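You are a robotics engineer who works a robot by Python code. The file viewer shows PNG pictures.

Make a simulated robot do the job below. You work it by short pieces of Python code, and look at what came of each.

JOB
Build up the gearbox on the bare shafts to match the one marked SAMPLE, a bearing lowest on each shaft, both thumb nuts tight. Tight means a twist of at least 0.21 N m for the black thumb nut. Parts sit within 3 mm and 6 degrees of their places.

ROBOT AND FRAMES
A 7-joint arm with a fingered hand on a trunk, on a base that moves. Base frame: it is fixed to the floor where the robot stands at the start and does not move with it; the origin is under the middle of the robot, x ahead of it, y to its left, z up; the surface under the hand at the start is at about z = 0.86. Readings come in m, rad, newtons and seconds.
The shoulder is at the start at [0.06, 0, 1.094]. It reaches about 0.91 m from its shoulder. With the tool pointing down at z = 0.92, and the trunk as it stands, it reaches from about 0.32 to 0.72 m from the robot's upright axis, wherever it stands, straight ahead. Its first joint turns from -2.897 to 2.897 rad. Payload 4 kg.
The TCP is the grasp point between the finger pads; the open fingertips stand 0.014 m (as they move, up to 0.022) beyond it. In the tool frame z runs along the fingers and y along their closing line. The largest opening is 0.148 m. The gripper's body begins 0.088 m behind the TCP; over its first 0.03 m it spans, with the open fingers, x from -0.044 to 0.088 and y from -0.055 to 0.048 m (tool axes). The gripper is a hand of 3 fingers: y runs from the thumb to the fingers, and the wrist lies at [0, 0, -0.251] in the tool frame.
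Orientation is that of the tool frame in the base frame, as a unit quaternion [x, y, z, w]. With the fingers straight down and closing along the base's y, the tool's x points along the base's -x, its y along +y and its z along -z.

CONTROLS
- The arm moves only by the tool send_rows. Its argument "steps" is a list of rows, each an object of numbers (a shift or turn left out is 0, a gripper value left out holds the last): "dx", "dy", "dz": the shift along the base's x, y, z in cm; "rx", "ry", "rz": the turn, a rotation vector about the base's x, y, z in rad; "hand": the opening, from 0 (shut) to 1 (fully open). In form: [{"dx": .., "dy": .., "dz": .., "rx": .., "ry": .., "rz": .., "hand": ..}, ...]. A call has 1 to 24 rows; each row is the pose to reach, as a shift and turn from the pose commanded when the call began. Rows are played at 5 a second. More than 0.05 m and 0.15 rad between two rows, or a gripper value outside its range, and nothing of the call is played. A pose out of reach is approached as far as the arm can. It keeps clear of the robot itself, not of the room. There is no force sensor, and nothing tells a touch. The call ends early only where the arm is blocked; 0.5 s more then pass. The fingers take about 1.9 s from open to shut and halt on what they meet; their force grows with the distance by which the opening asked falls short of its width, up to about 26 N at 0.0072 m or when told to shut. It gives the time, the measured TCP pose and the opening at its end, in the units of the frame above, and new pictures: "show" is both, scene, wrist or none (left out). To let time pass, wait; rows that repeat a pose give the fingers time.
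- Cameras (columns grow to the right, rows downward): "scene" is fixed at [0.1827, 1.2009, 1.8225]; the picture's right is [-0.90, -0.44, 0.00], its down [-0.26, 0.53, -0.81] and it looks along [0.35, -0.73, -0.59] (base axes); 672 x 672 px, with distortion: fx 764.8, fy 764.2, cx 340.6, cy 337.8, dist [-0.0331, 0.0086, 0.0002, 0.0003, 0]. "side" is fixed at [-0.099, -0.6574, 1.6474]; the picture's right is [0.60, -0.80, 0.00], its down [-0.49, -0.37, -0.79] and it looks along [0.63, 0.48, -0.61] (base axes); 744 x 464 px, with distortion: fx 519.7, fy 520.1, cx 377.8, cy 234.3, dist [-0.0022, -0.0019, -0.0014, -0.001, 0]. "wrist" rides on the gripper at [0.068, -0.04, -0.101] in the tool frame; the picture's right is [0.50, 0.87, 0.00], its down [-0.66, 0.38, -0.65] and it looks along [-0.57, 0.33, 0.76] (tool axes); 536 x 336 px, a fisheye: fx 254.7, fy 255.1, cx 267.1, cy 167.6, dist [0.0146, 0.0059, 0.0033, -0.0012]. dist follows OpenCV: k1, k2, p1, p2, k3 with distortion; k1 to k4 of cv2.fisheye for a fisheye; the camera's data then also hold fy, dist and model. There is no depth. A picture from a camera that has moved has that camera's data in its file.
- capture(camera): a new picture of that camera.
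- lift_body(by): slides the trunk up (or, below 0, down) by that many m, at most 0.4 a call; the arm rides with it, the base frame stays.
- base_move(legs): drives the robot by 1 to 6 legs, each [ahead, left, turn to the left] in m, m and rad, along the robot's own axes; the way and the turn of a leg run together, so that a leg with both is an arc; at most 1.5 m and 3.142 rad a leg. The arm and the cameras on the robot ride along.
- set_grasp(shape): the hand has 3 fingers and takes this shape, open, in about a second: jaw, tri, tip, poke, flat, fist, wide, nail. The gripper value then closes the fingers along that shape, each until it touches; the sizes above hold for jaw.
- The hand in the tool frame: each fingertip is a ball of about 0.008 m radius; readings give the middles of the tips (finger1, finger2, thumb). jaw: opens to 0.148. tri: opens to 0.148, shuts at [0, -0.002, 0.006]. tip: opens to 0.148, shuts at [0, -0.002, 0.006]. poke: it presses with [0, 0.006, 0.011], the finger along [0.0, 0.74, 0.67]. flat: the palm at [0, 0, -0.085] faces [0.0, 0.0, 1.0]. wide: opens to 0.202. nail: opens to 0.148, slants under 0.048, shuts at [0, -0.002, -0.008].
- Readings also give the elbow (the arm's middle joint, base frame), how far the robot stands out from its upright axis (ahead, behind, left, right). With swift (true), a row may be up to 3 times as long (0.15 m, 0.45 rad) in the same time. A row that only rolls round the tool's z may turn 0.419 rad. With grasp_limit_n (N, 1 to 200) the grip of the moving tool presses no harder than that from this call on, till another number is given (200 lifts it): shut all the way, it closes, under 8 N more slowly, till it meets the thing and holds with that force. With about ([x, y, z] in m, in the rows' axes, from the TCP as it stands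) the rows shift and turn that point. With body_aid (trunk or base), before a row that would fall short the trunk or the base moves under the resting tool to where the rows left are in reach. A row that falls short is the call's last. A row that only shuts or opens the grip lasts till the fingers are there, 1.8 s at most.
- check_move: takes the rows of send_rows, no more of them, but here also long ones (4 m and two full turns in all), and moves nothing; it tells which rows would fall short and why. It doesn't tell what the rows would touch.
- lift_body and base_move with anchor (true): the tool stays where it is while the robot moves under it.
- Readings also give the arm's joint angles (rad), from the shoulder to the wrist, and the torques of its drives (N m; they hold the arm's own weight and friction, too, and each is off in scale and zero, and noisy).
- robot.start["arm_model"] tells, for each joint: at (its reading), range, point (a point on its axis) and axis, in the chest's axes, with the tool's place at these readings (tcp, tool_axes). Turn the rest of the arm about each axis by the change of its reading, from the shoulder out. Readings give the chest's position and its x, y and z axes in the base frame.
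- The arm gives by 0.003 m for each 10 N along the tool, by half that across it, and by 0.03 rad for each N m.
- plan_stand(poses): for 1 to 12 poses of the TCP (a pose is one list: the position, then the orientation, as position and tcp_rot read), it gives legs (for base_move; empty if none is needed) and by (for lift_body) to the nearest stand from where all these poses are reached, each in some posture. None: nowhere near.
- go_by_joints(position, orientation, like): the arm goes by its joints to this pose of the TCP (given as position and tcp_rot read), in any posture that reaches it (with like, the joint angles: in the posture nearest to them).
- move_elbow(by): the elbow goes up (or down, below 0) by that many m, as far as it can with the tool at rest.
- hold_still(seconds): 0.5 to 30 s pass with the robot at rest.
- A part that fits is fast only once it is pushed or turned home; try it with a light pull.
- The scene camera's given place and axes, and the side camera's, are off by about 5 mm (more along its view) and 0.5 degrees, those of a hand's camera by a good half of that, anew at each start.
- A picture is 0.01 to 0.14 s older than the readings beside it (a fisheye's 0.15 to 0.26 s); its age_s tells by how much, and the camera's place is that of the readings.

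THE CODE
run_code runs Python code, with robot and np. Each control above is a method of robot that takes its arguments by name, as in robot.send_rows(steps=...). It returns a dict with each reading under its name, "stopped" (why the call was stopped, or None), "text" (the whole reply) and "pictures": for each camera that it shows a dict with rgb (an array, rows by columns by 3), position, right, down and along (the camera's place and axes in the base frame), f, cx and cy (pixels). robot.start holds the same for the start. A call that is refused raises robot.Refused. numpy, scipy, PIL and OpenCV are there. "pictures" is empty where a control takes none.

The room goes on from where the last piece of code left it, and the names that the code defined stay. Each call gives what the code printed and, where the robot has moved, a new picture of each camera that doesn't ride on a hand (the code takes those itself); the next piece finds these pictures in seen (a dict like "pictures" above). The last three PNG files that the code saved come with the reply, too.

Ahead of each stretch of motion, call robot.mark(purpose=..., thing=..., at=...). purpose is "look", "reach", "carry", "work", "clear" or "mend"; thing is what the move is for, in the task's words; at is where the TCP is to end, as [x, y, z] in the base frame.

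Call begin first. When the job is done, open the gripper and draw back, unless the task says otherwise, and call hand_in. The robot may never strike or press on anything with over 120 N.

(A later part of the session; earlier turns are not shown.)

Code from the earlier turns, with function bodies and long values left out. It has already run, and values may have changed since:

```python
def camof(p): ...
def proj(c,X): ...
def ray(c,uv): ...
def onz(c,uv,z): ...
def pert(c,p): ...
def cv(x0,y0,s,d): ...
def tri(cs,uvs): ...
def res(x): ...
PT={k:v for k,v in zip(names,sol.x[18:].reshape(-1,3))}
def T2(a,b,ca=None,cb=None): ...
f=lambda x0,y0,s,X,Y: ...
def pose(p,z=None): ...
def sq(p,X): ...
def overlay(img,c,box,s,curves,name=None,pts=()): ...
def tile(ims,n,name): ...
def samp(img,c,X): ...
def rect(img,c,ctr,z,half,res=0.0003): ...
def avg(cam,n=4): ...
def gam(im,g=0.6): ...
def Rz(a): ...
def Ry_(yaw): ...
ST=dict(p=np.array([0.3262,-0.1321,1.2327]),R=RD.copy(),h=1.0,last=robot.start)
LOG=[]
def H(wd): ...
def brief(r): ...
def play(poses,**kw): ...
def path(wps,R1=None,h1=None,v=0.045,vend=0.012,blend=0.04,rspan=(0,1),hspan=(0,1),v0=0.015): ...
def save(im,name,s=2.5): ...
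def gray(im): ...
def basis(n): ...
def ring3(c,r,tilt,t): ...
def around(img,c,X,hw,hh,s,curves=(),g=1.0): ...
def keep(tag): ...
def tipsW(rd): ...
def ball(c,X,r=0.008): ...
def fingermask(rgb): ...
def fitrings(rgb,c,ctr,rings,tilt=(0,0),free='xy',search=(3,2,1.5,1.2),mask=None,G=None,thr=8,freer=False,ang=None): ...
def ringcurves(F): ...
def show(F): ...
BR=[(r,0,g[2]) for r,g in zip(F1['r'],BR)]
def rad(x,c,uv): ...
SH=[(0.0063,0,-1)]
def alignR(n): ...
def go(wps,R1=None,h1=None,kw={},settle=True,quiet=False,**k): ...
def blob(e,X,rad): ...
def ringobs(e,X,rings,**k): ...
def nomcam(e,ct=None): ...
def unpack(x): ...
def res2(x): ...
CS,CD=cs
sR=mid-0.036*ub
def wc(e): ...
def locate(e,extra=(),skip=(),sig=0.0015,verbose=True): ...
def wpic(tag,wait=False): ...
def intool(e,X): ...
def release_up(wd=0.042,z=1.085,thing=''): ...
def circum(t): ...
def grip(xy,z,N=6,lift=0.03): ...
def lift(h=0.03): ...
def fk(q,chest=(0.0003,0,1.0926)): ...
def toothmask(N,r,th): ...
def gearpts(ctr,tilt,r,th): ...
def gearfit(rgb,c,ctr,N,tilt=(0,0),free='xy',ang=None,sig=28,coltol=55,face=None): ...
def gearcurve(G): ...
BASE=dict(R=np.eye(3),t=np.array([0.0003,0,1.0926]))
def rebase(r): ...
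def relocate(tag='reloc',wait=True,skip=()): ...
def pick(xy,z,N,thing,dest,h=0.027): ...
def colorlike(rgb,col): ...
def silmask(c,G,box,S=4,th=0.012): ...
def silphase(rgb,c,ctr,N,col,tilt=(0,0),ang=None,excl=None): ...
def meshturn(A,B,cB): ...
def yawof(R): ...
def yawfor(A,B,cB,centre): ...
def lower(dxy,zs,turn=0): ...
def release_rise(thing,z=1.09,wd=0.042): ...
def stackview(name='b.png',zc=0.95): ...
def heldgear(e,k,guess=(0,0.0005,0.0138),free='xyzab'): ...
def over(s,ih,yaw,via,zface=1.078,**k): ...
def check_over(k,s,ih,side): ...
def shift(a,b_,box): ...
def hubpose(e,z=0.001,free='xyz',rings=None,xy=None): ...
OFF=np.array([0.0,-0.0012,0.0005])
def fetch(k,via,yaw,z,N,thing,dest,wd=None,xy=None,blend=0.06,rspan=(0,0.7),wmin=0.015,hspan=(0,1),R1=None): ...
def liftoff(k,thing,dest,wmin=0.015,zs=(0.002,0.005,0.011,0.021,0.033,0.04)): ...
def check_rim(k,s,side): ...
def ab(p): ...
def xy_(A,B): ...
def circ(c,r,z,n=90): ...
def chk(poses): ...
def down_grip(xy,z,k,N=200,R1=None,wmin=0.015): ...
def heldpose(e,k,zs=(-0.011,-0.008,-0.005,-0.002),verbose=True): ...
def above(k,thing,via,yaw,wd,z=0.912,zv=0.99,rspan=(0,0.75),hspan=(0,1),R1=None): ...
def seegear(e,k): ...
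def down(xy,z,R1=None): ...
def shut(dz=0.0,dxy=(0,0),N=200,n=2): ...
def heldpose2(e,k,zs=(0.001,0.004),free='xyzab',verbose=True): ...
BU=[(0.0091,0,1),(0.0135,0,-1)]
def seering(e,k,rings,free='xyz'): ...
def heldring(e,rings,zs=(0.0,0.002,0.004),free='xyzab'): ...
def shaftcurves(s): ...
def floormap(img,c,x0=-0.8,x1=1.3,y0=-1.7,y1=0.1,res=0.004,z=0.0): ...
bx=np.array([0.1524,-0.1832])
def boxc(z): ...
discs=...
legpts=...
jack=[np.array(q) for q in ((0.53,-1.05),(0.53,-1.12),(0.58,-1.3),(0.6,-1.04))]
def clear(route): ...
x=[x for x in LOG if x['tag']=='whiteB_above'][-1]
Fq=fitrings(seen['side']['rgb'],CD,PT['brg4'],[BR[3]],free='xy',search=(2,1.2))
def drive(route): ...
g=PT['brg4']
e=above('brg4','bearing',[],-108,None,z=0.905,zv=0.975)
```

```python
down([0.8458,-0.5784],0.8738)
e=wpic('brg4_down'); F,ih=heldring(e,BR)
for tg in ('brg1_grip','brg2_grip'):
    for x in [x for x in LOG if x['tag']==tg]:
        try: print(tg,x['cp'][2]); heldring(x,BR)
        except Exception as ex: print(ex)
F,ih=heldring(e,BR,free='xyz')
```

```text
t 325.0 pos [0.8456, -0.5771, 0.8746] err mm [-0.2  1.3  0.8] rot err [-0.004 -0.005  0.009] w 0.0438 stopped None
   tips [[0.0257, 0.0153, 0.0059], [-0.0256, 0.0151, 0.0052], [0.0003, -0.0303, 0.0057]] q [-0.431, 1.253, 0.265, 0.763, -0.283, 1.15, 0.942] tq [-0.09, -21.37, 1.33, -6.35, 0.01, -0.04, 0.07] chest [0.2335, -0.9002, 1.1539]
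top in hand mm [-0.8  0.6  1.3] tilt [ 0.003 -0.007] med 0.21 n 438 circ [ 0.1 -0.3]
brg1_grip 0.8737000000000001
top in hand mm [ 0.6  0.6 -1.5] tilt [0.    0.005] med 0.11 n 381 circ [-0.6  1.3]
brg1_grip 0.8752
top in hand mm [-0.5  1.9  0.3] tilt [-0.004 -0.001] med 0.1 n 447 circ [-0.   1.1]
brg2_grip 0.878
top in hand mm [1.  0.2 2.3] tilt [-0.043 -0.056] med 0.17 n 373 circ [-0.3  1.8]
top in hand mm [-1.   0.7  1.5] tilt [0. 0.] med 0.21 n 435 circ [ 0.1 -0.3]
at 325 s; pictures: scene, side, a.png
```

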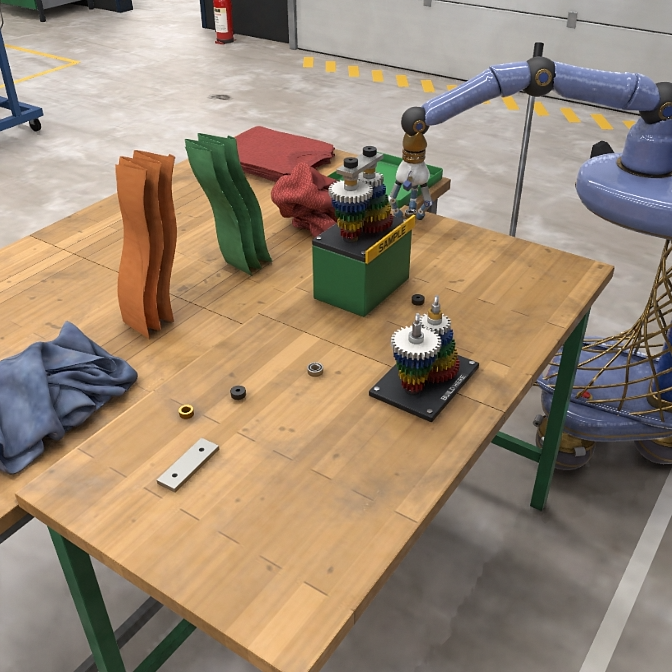

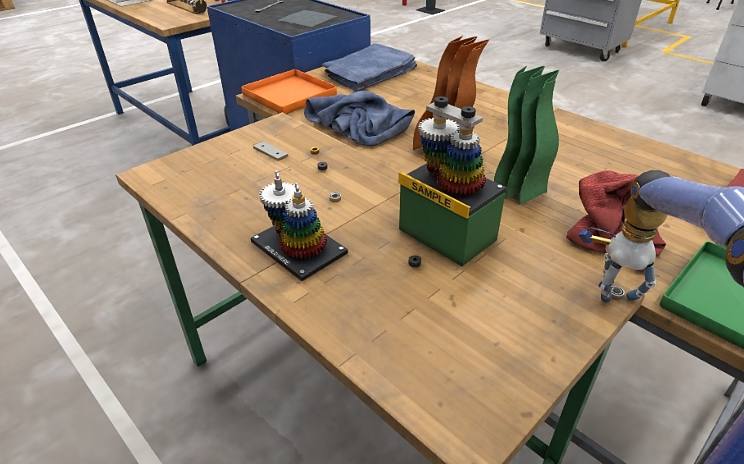

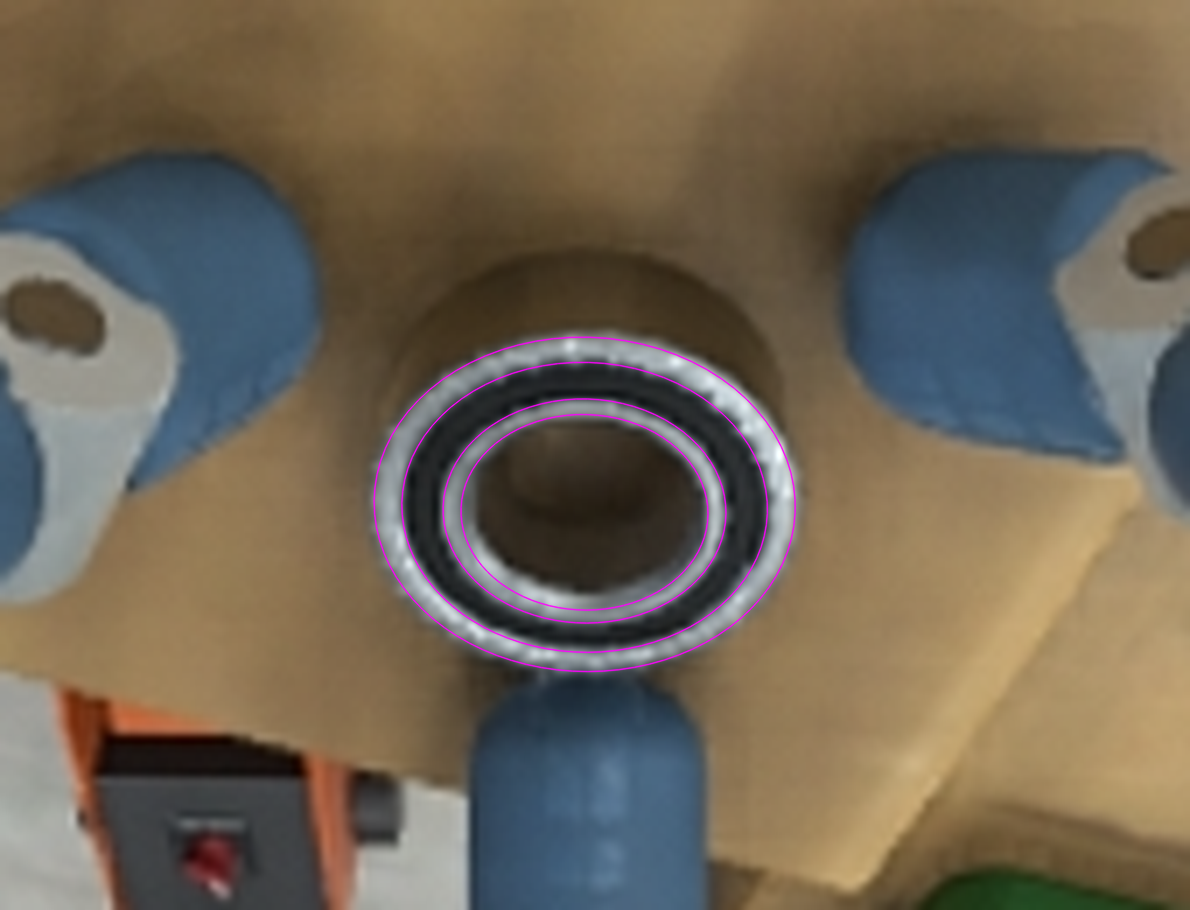

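```python
r=shut(-0.0010,N=6.5,n=2)
e=wpic('brg4_grip'); F,ih=heldring(e,BR)
if ih[2]<0.002 and r['gripper_width']>0.025:
    e=liftoff('brg4','bearing',[sR[0],sR[1],1.030],wmin=0.022); F,ih=heldring(e,BR)
```

```text
t 326.7 pos [0.8456, -0.5768, 0.8743] err mm [-0.2  1.6  1.5] rot err [-0.004 -0.005  0.01 ] w 0.027 stopped None
   tips [[0.0186, 0.0106, 0.0049], [-0.0176, 0.0099, 0.0065], [-0.0005, -0.0216, 0.0059]] q [-0.431, 1.255, 0.265, 0.761, -0.283, 1.152, 0.941] tq [-0.24, -20.84, 1.16, -6.46, -0.05, -0.04, 0.02] chest [0.2334, -0.9003, 1.1539]
top in hand mm [ 1.4 -0.1  0.4] tilt [-0.004  0.005] med 0.2 n 366 circ [ 0.7 -0.6]
t 328.3 pos [0.8461, -0.5778, 0.9139] err mm [0.3 0.6 1.1] rot err [-0.004 -0.005  0.01 ] w 0.027 stopped None
   tips [[0.0186, 0.0106, 0.0049], [-0.0176, 0.0099, 0.0065], [-0.0005, -0.0216, 0.0059]] q [-0.429, 1.187, 0.267, 0.771, -0.271, 1.206, 0.937] tq [0.07, -21.36, 1.24, -6.52, -0.09, -0.06, 0.07] chest [0.2334, -0.9002, 1.1539]
circum (array([ 0.0007, -0.0006]), np.float64(0.02108236811126367))
top in hand mm [ 1.7 -0.2  0.3] tilt [-0.012 -0.001] med 0.21 n 367 circ [ 0.7 -0.6]
at 328 s; pictures: scene, side, a.png
```

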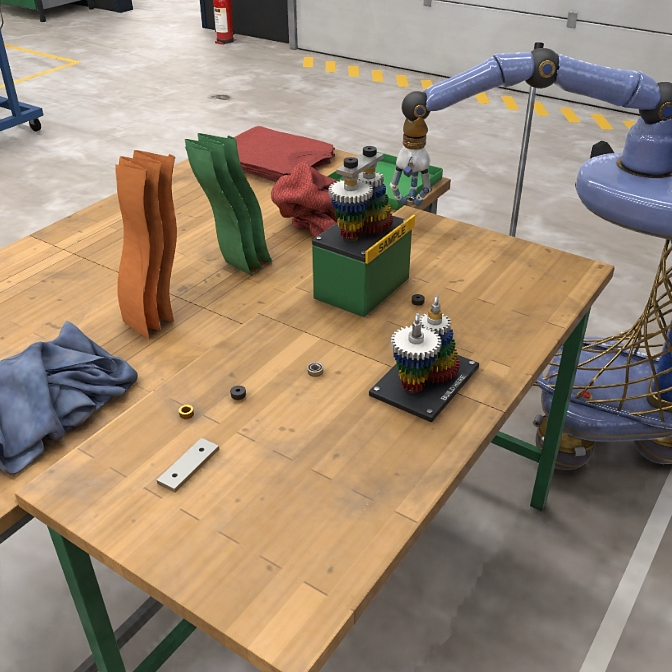

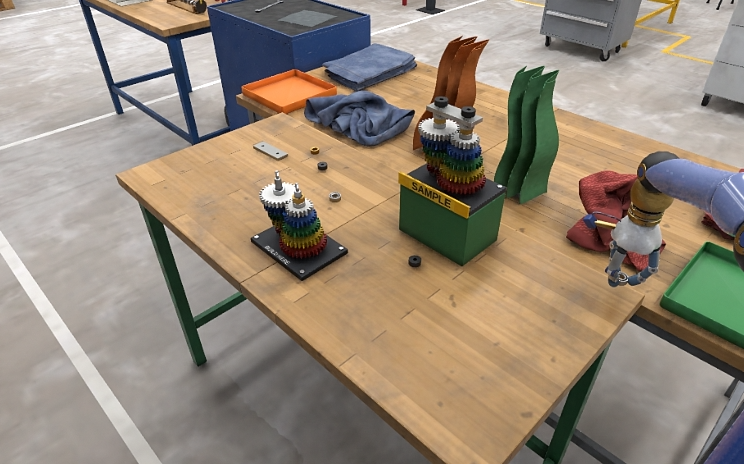

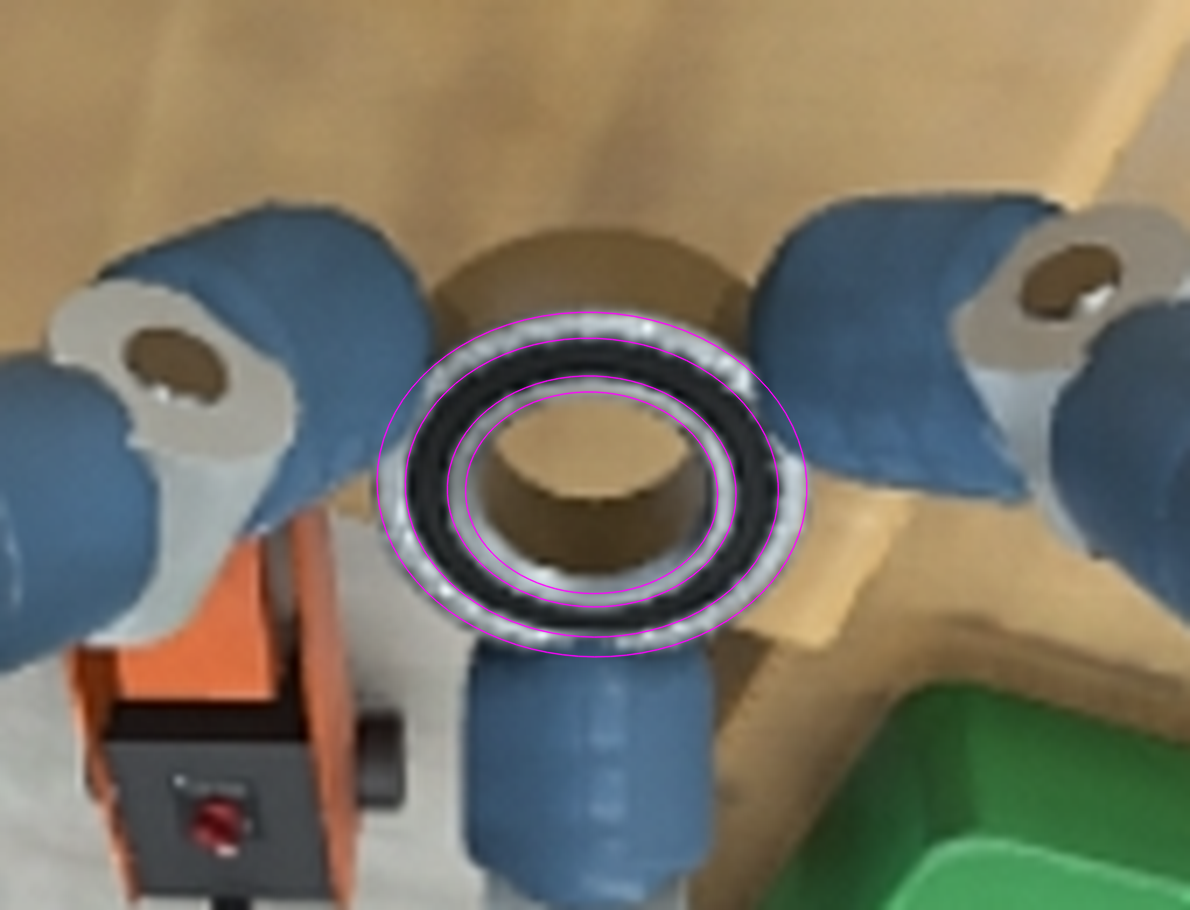

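```python
print(clear([(0.3574,-0.8575),(0.05,-0.78),(0.18,0.33)]))
ihB=ih.copy()
p=ST['p']
go([[p[0]-0.02,p[1]+0.006,0.97],[0.7135,-0.54,1.10]],v=0.04,v0=0.012,vend=0.014,settle=False)
assert ST['last']['gripper_width']>0.022
r=drive([(0.05,-0.78),(0.18,0.33)])
e=wpic('left2'); F,ih=heldring(e,BR); save(e['rgb'],'b.png',2.5)
```

```text
[(np.float64(0.025), np.float64(0.067)), (np.float64(0.036), np.float64(0.377))]
t 330.5 pos [0.7146, -0.5385, 1.1015] err mm [1.1 1.5 1.5] rot err [-0.004 -0.005  0.01 ] w 0.0275 stopped None
   tips [[0.0186, 0.0106, 0.0049], [-0.0176, 0.0099, 0.0065], [-0.0005, -0.0216, 0.0059]] q [-0.504, 0.668, 0.356, 1.185, -0.232, 1.325, 1.154] tq [-0.41, -16.99, 1.72, -7.19, 0.05, 0.0, 0.0] chest [0.2335, -0.9002, 1.154]
[[-0.29301557983515075, 0.12093132427899062, 0.0], [0.28832895067249115, 1.0797101533208349, 0.0]]
t: 339.0
position: [0.7109, 0.6448, 1.1014]
tcp_rot: [0.808, 0.589, 0.0, 0.003]
gripper_width: 0.0268
shape: jaw
fingertips: [[0.0186, 0.0106, 0.0049], [-0.0176, 0.0099, 0.0065], [-0.0005, -0.0216, 0.0059]]
joint angles: [-0.504, 0.67, 0.356, 1.185, -0.23, 1.325, 1.152]
joint torques: [0.06, -16.64, 1.56, -7.22, -0.08, 0.04, 0.02]
elbow: [0.4874, 0.4107, 1.3985]
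trunk travel left (down, up): [-0.589, 0.001]
robot x, y, heading: [0.2223, 0.287, -0.007]
stands out: [0.536, 0.329, 0.466, 0.303]
chest position: [0.2275, 0.2877, 1.1547]
chest axes: [[1.0, -0.0028, -0.0002], [0.0028, 1.0, -0.0008], [0.0002, 0.0008, 1.0]]
[0.7097 0.6436 1.1   ] -108.37815067756708 [0.1849 0.3167]
top in hand mm [ 1.5 -0.1  0.3] tilt [-0.009 -0.018] med 0.2 n 394 circ [ 0.7 -0.6]
at 339 s; pictures: scene, side, a.png, b.png
```

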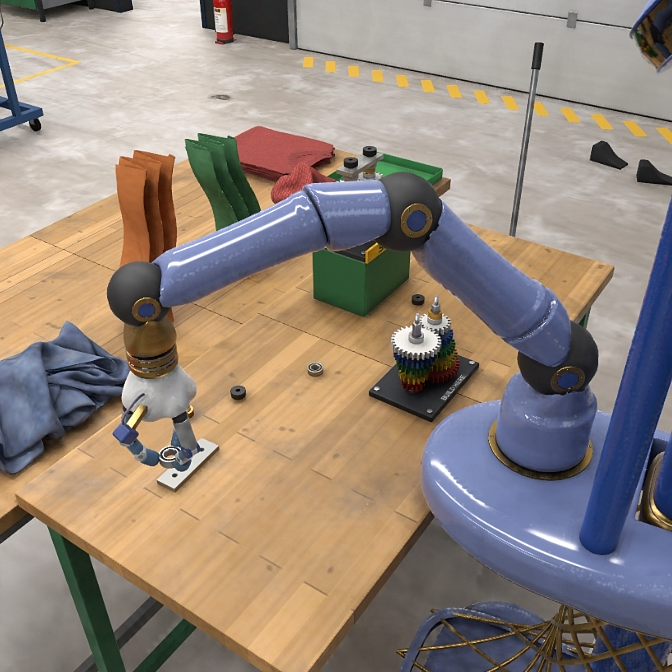

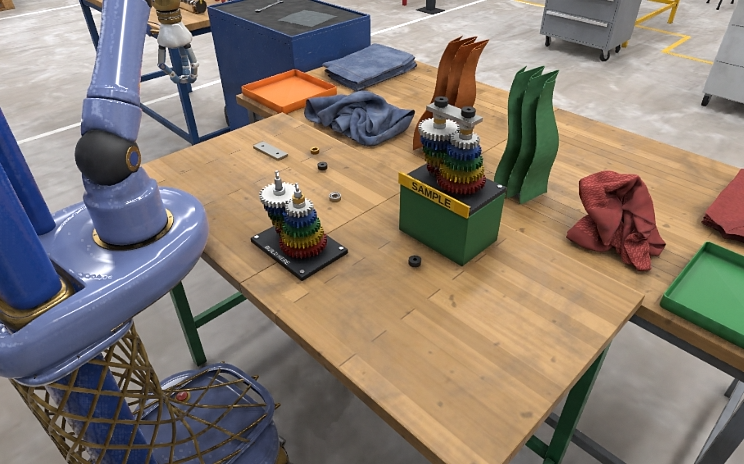

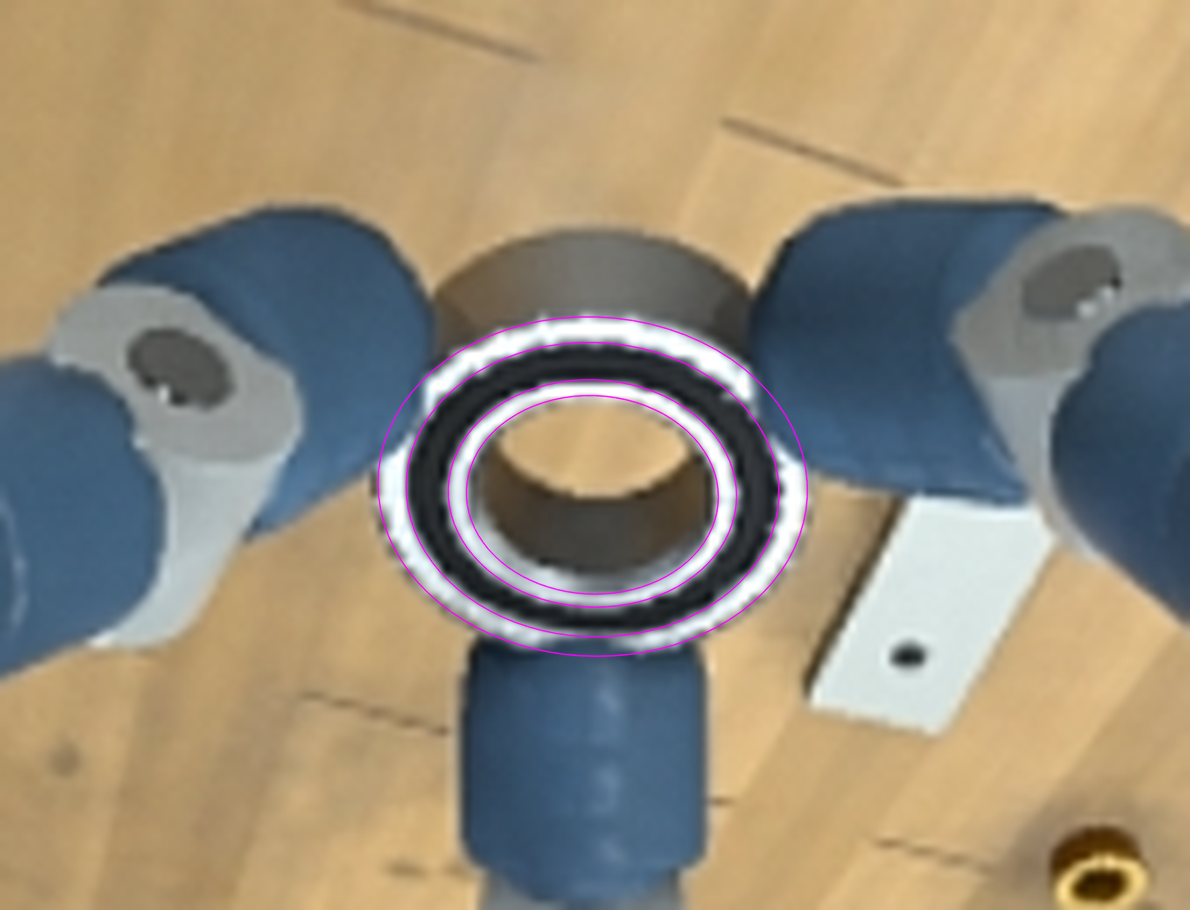

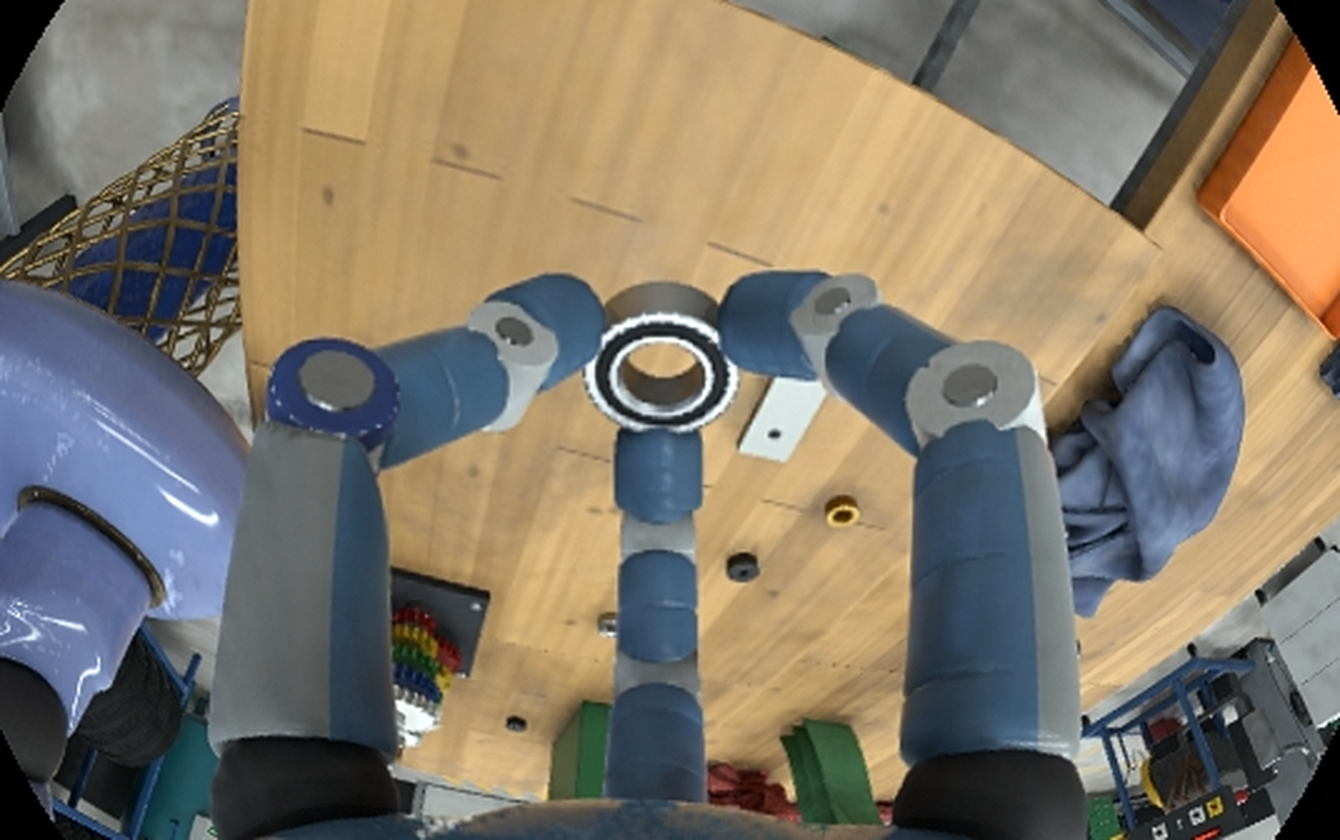

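```python
OFF[:]=[0.0003,0.0003,0.0008]; ihB=np.array([0.0014,-0.0002,0.0005])
over(sR,ihB,-108,[],zface=1.073,v=0.045,v0=0.015,vend=0.011)
assert ST['last']['gripper_width']>0.022
e=wpic('brg4_over',True); c=locate(e,skip=('stR','sFR','stL','shL','sFL','sNL')); F,ih=heldring(e,BR)
Fs=fitrings(e['rgb'],c,PT['shR'],SH,free='xy',ang=(10,190)); print('shoulder',(Fs['c'][:2]-sR)*1000,Fs['med'],Fs['n'])
Gs=gearfit(e['rgb'],c,np.r_[sR,0.9932],19,free='xy'); show(Gs)
print('offset',((F['c'][:2]-sR)*1000).round(1),F['c'][2])
im1=overlay(e['rgb'],c,(205,50,325,190),7,ringcurves(F)+shaftcurves(sR)+[(circ(sR,0.0135,1.0172),(255,255,0))],'a.png')
```

```text
t 342.8 pos [0.5477, 0.054, 1.0745] err mm [-0.4  0.2  1.8] rot err [-0.005 -0.004  0.013] w 0.0281 stopped None
   tips [[0.0196, 0.0126, 0.0053], [-0.0176, 0.0099, 0.0065], [0.0007, -0.0204, 0.0056]] q [0.478, 0.087, -0.257, 2.119, 0.024, 0.932, -0.45] tq [-0.69, -9.11, -0.03, -6.22, -0.08, -0.08, 0.03] chest [0.2262, 0.2878, 1.1553]
loc dpos mm [-1.9 -1.3 -0.4] drot [-0.0052 -0.004   0.0114] {'sNR': 0.1, 'shR': 0.0, 'brg3': 0.0}
top in hand mm [1.4 0.7 0.4] tilt [ 0.013 -0.017] med 0.2 n 378 circ [1.8 0.9]
shoulder [0.0529 0.0031] 0.10207325783007536 113
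{'c': array([0.549 , 0.0539, 0.9932]), 'tilt': array([0., 0.]), 'ph': np.float64(0.1836), 'N': np.int64(19), 'score': np.float64(0.8853), 'frac': np.float64(0.739)}
offset [-0.1 -2.2] 1.0724240945997878
at 343 s; pictures: scene, side, a.png
```

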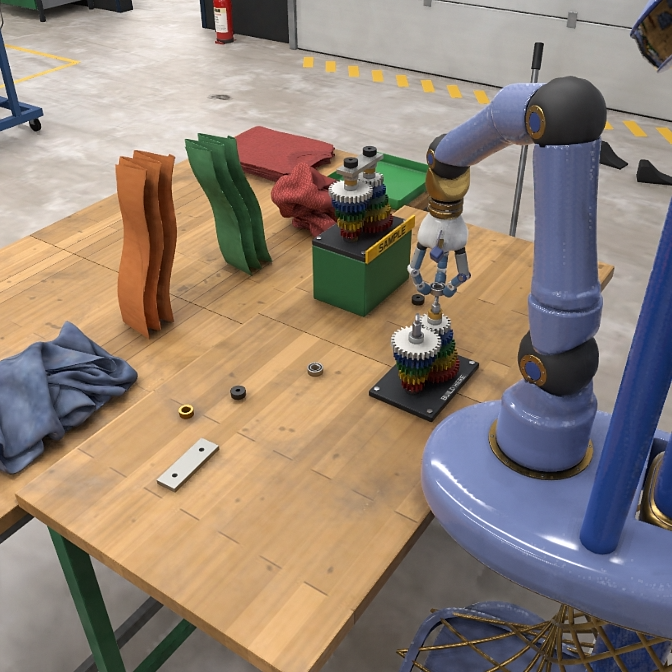

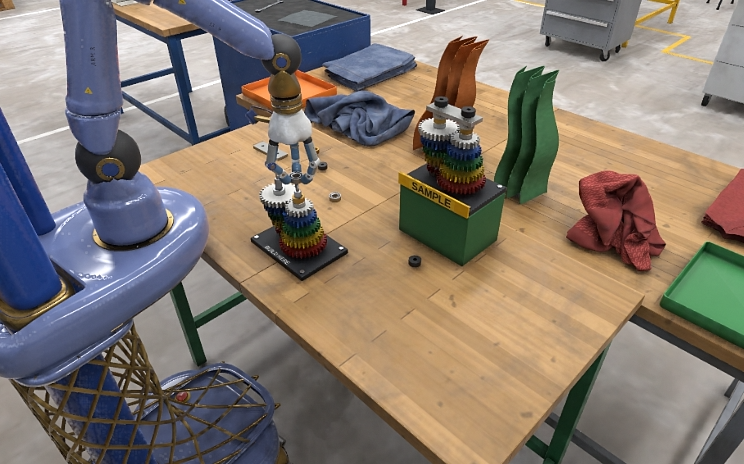

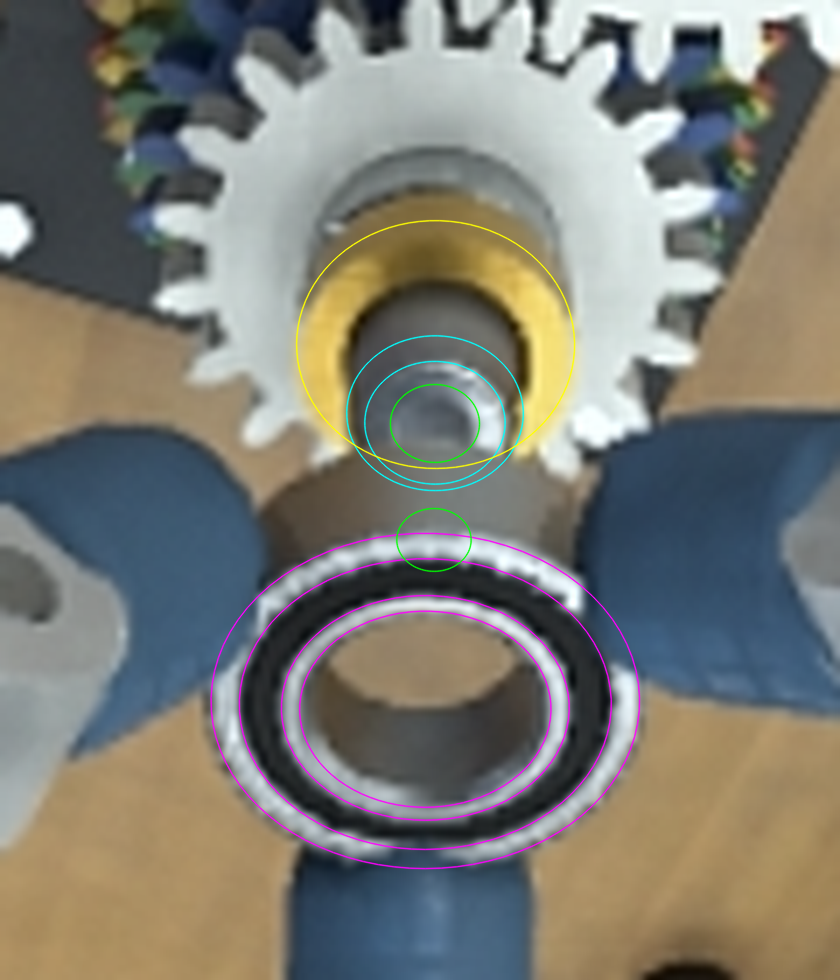

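```python
r=lower(np.array([0.0001,0.0019]),[1.066,1.057,1.050,1.046,1.042,1.037,1.032,1.030])
e=wpic('brg4_low'); F,ih2=heldring(e,BR)
```

```text
t 345.1 pos [0.5484, 0.0555, 1.0324] err mm [ 0.2 -0.2  2.4] rot err [-0.005 -0.004  0.013] w 0.0286 stopped None
   tips [[0.0193, 0.0115, 0.0049], [-0.0176, 0.0099, 0.0065], [0.0007, -0.0204, 0.0056]] q [0.483, 0.162, -0.253, 2.182, 0.052, 0.798, -0.471] tq [-0.34, -8.79, -0.17, -4.89, 0.03, 0.0, 0.02] chest [0.2262, 0.2879, 1.1554]
top in hand mm [ 1.5  0.5 -0.1] tilt [ 0.018 -0.018] med 0.2 n 364 circ [1.3 0.6]
at 345 s; pictures: scene, side, a.png
```

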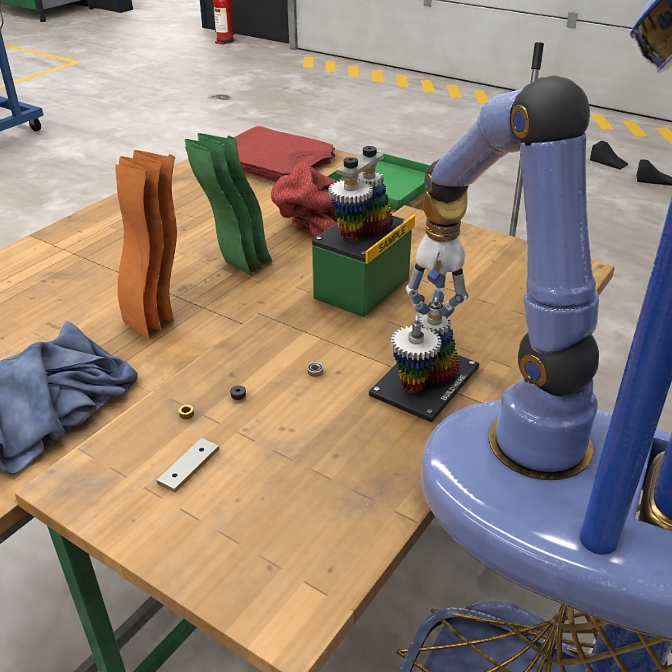

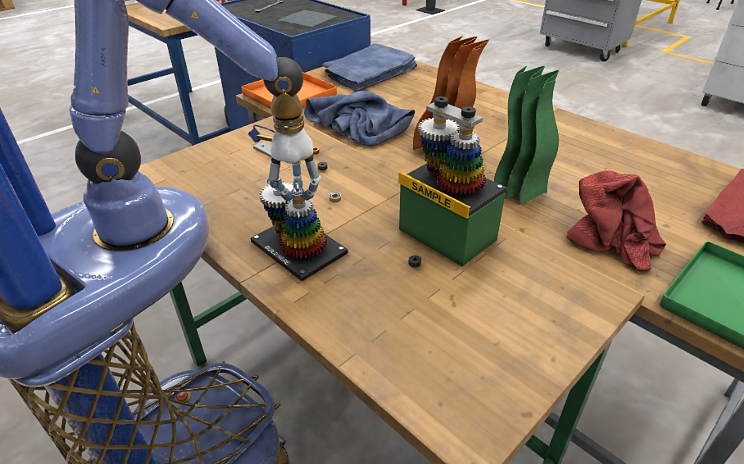

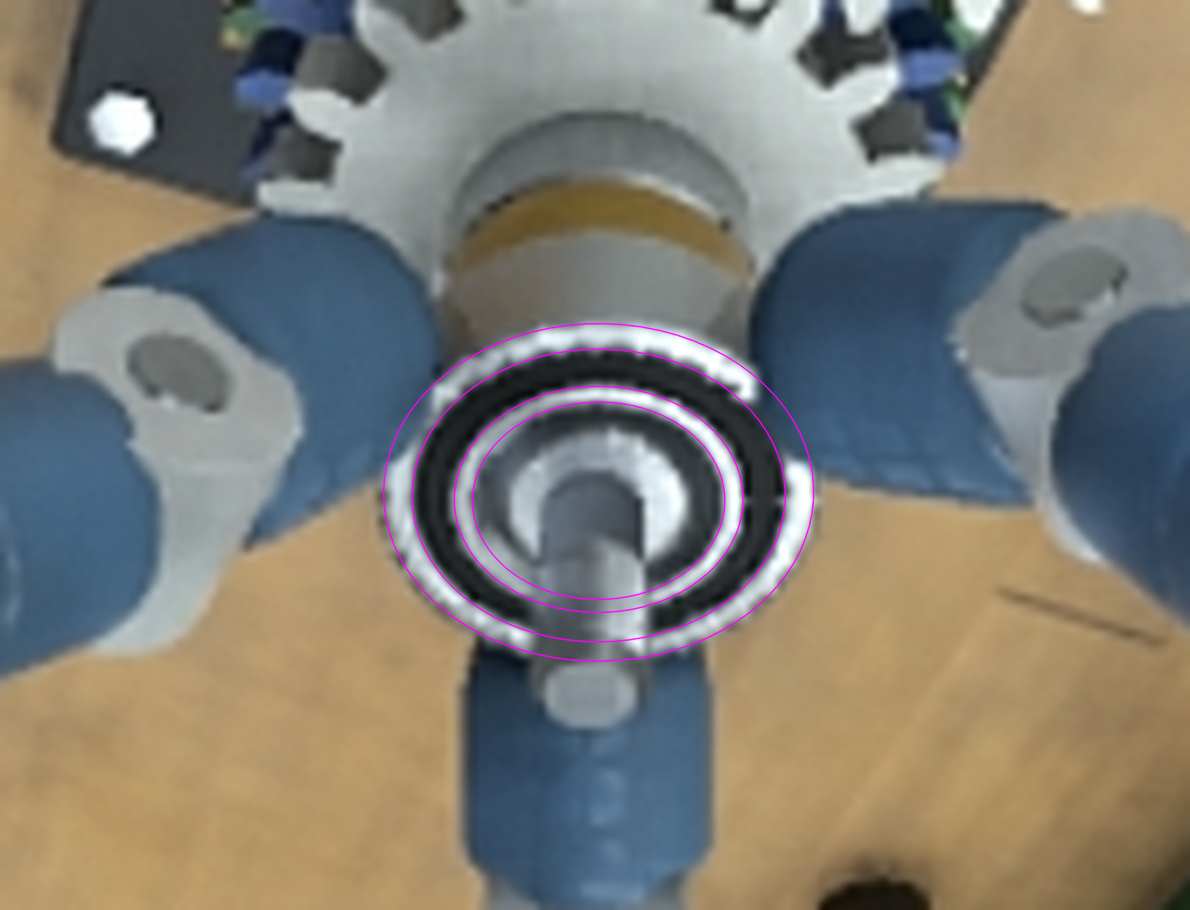

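```python
release_rise('bearing',z=1.09,wd=0.042)
e=wpic('brg4_done',True); c=locate(e,skip=('sFR','stL','shL','sFL','sNL'))
Fb=fitrings(e['rgb'],c,np.r_[sR,1.031],BR,free='xyz',ang=(10,190)); print(Fb['c'],Fb['med'],Fb['n'])
overlay(e['rgb'],c,(190,30,340,170),7,ringcurves(Fb)+shaftcurves(sR),'a.png'); stackview(zc=0.99)
```

```text
loc dpos mm [-1.7 -0.5 -0.2] drot [-0.0088 -0.0052  0.011 ] {'sNR': 0.1, 'shR': 0.3, 'stR': 0.2, 'brg3': 0.0}
[0.5486 0.0557 1.0312] 0.19503279942841367 480
at 348 s; pictures: scene, side, a.png, b.png
```

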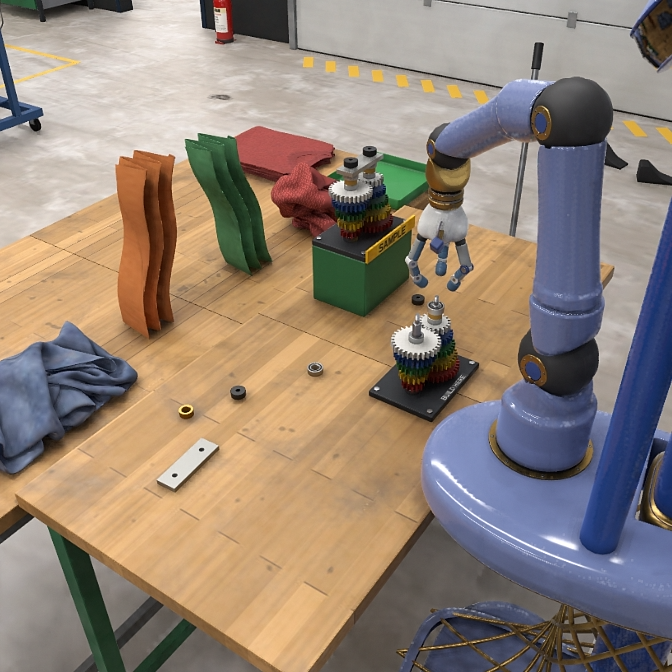

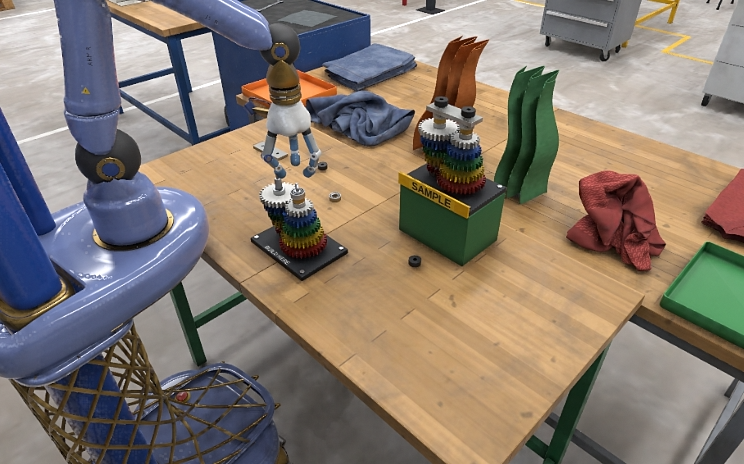

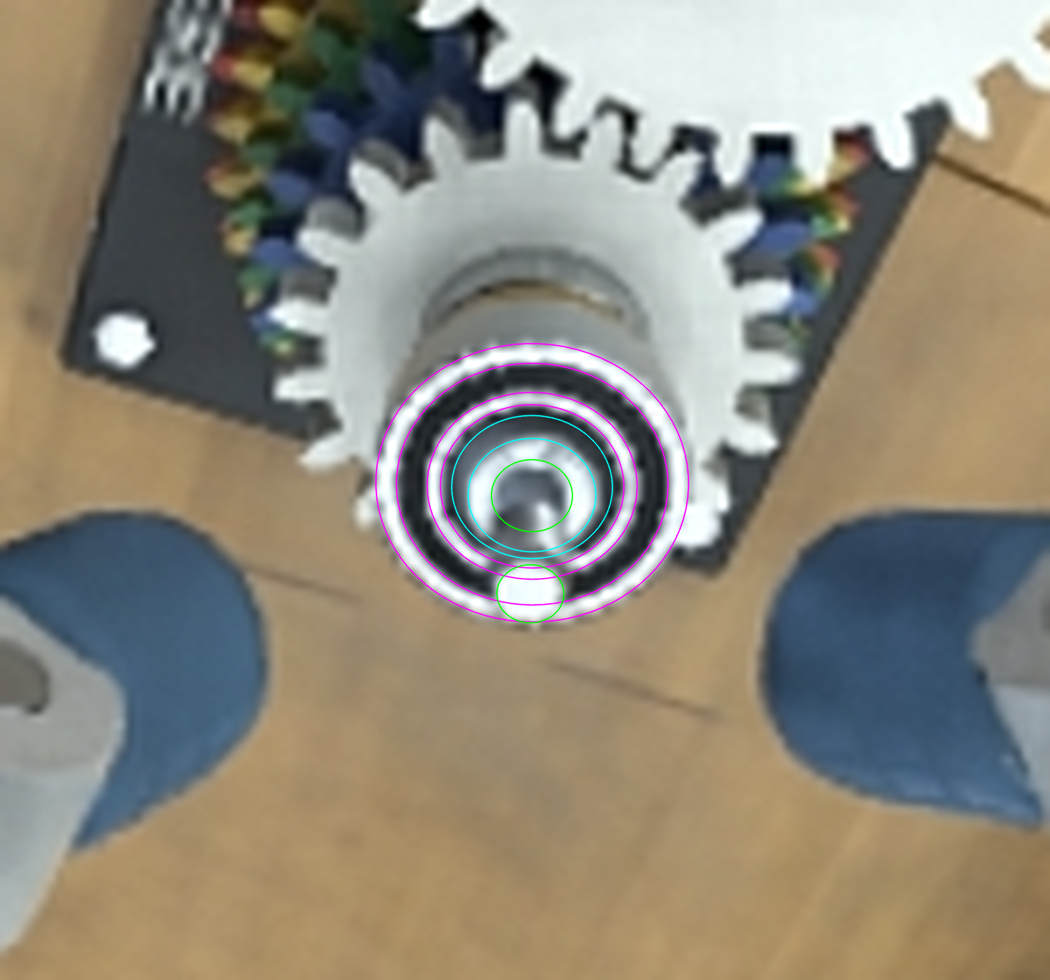

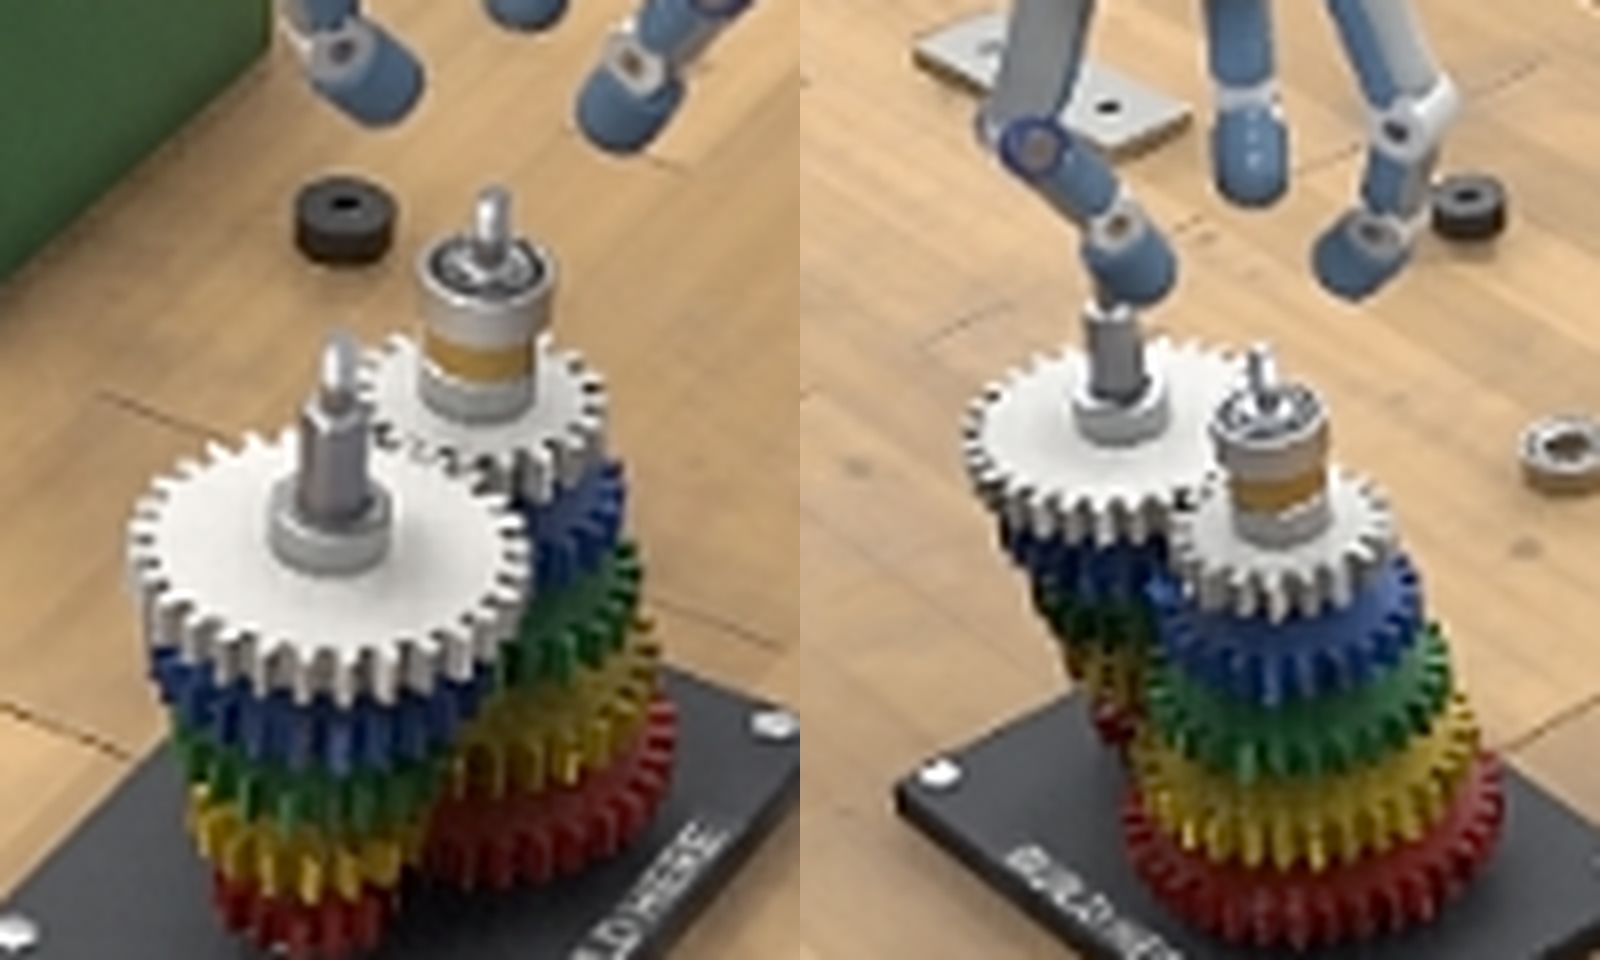

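```python
OFF[:]=[-0.0010,-0.0003,0.0005]
g=PT['bush2']; chk([([g[0],g[1],0.97],Ry_(-68)),([g[0],g[1],0.874],Ry_(-68))])
e=above('bush2','brass bush',[[0.635,0.13,1.09]],-68,None,z=0.905,zv=0.975)
X,F=seering(e,'bush2',BU)
```

```text
every row is in reach
fingertips at the last pose, as now bent (base frame): [[0.923, 0.391, 0.87], [0.942, 0.345, 0.87], [0.892, 0.351, 0.869]]
t 351.3 pos [0.9198, 0.3623, 0.9069] err mm [0.4 1.  1.9] rot err [-0.003 -0.008  0.007] w 0.0426 stopped None
   tips [[0.0247, 0.0142, 0.0055], [-0.0254, 0.0156, 0.0059], [0.001, -0.0293, 0.0065]] q [-0.094, 1.169, 0.072, 0.812, -0.075, 1.157, -0.243] tq [-0.46, -21.22, 0.41, -6.39, -0.02, -0.04, 0.06] chest [0.2264, 0.2879, 1.1553]
top cmd-frame [0.9188 0.363  0.8724] 0.1 219 [0. 0.]
at 351 s; pictures: scene, side, a.png
```

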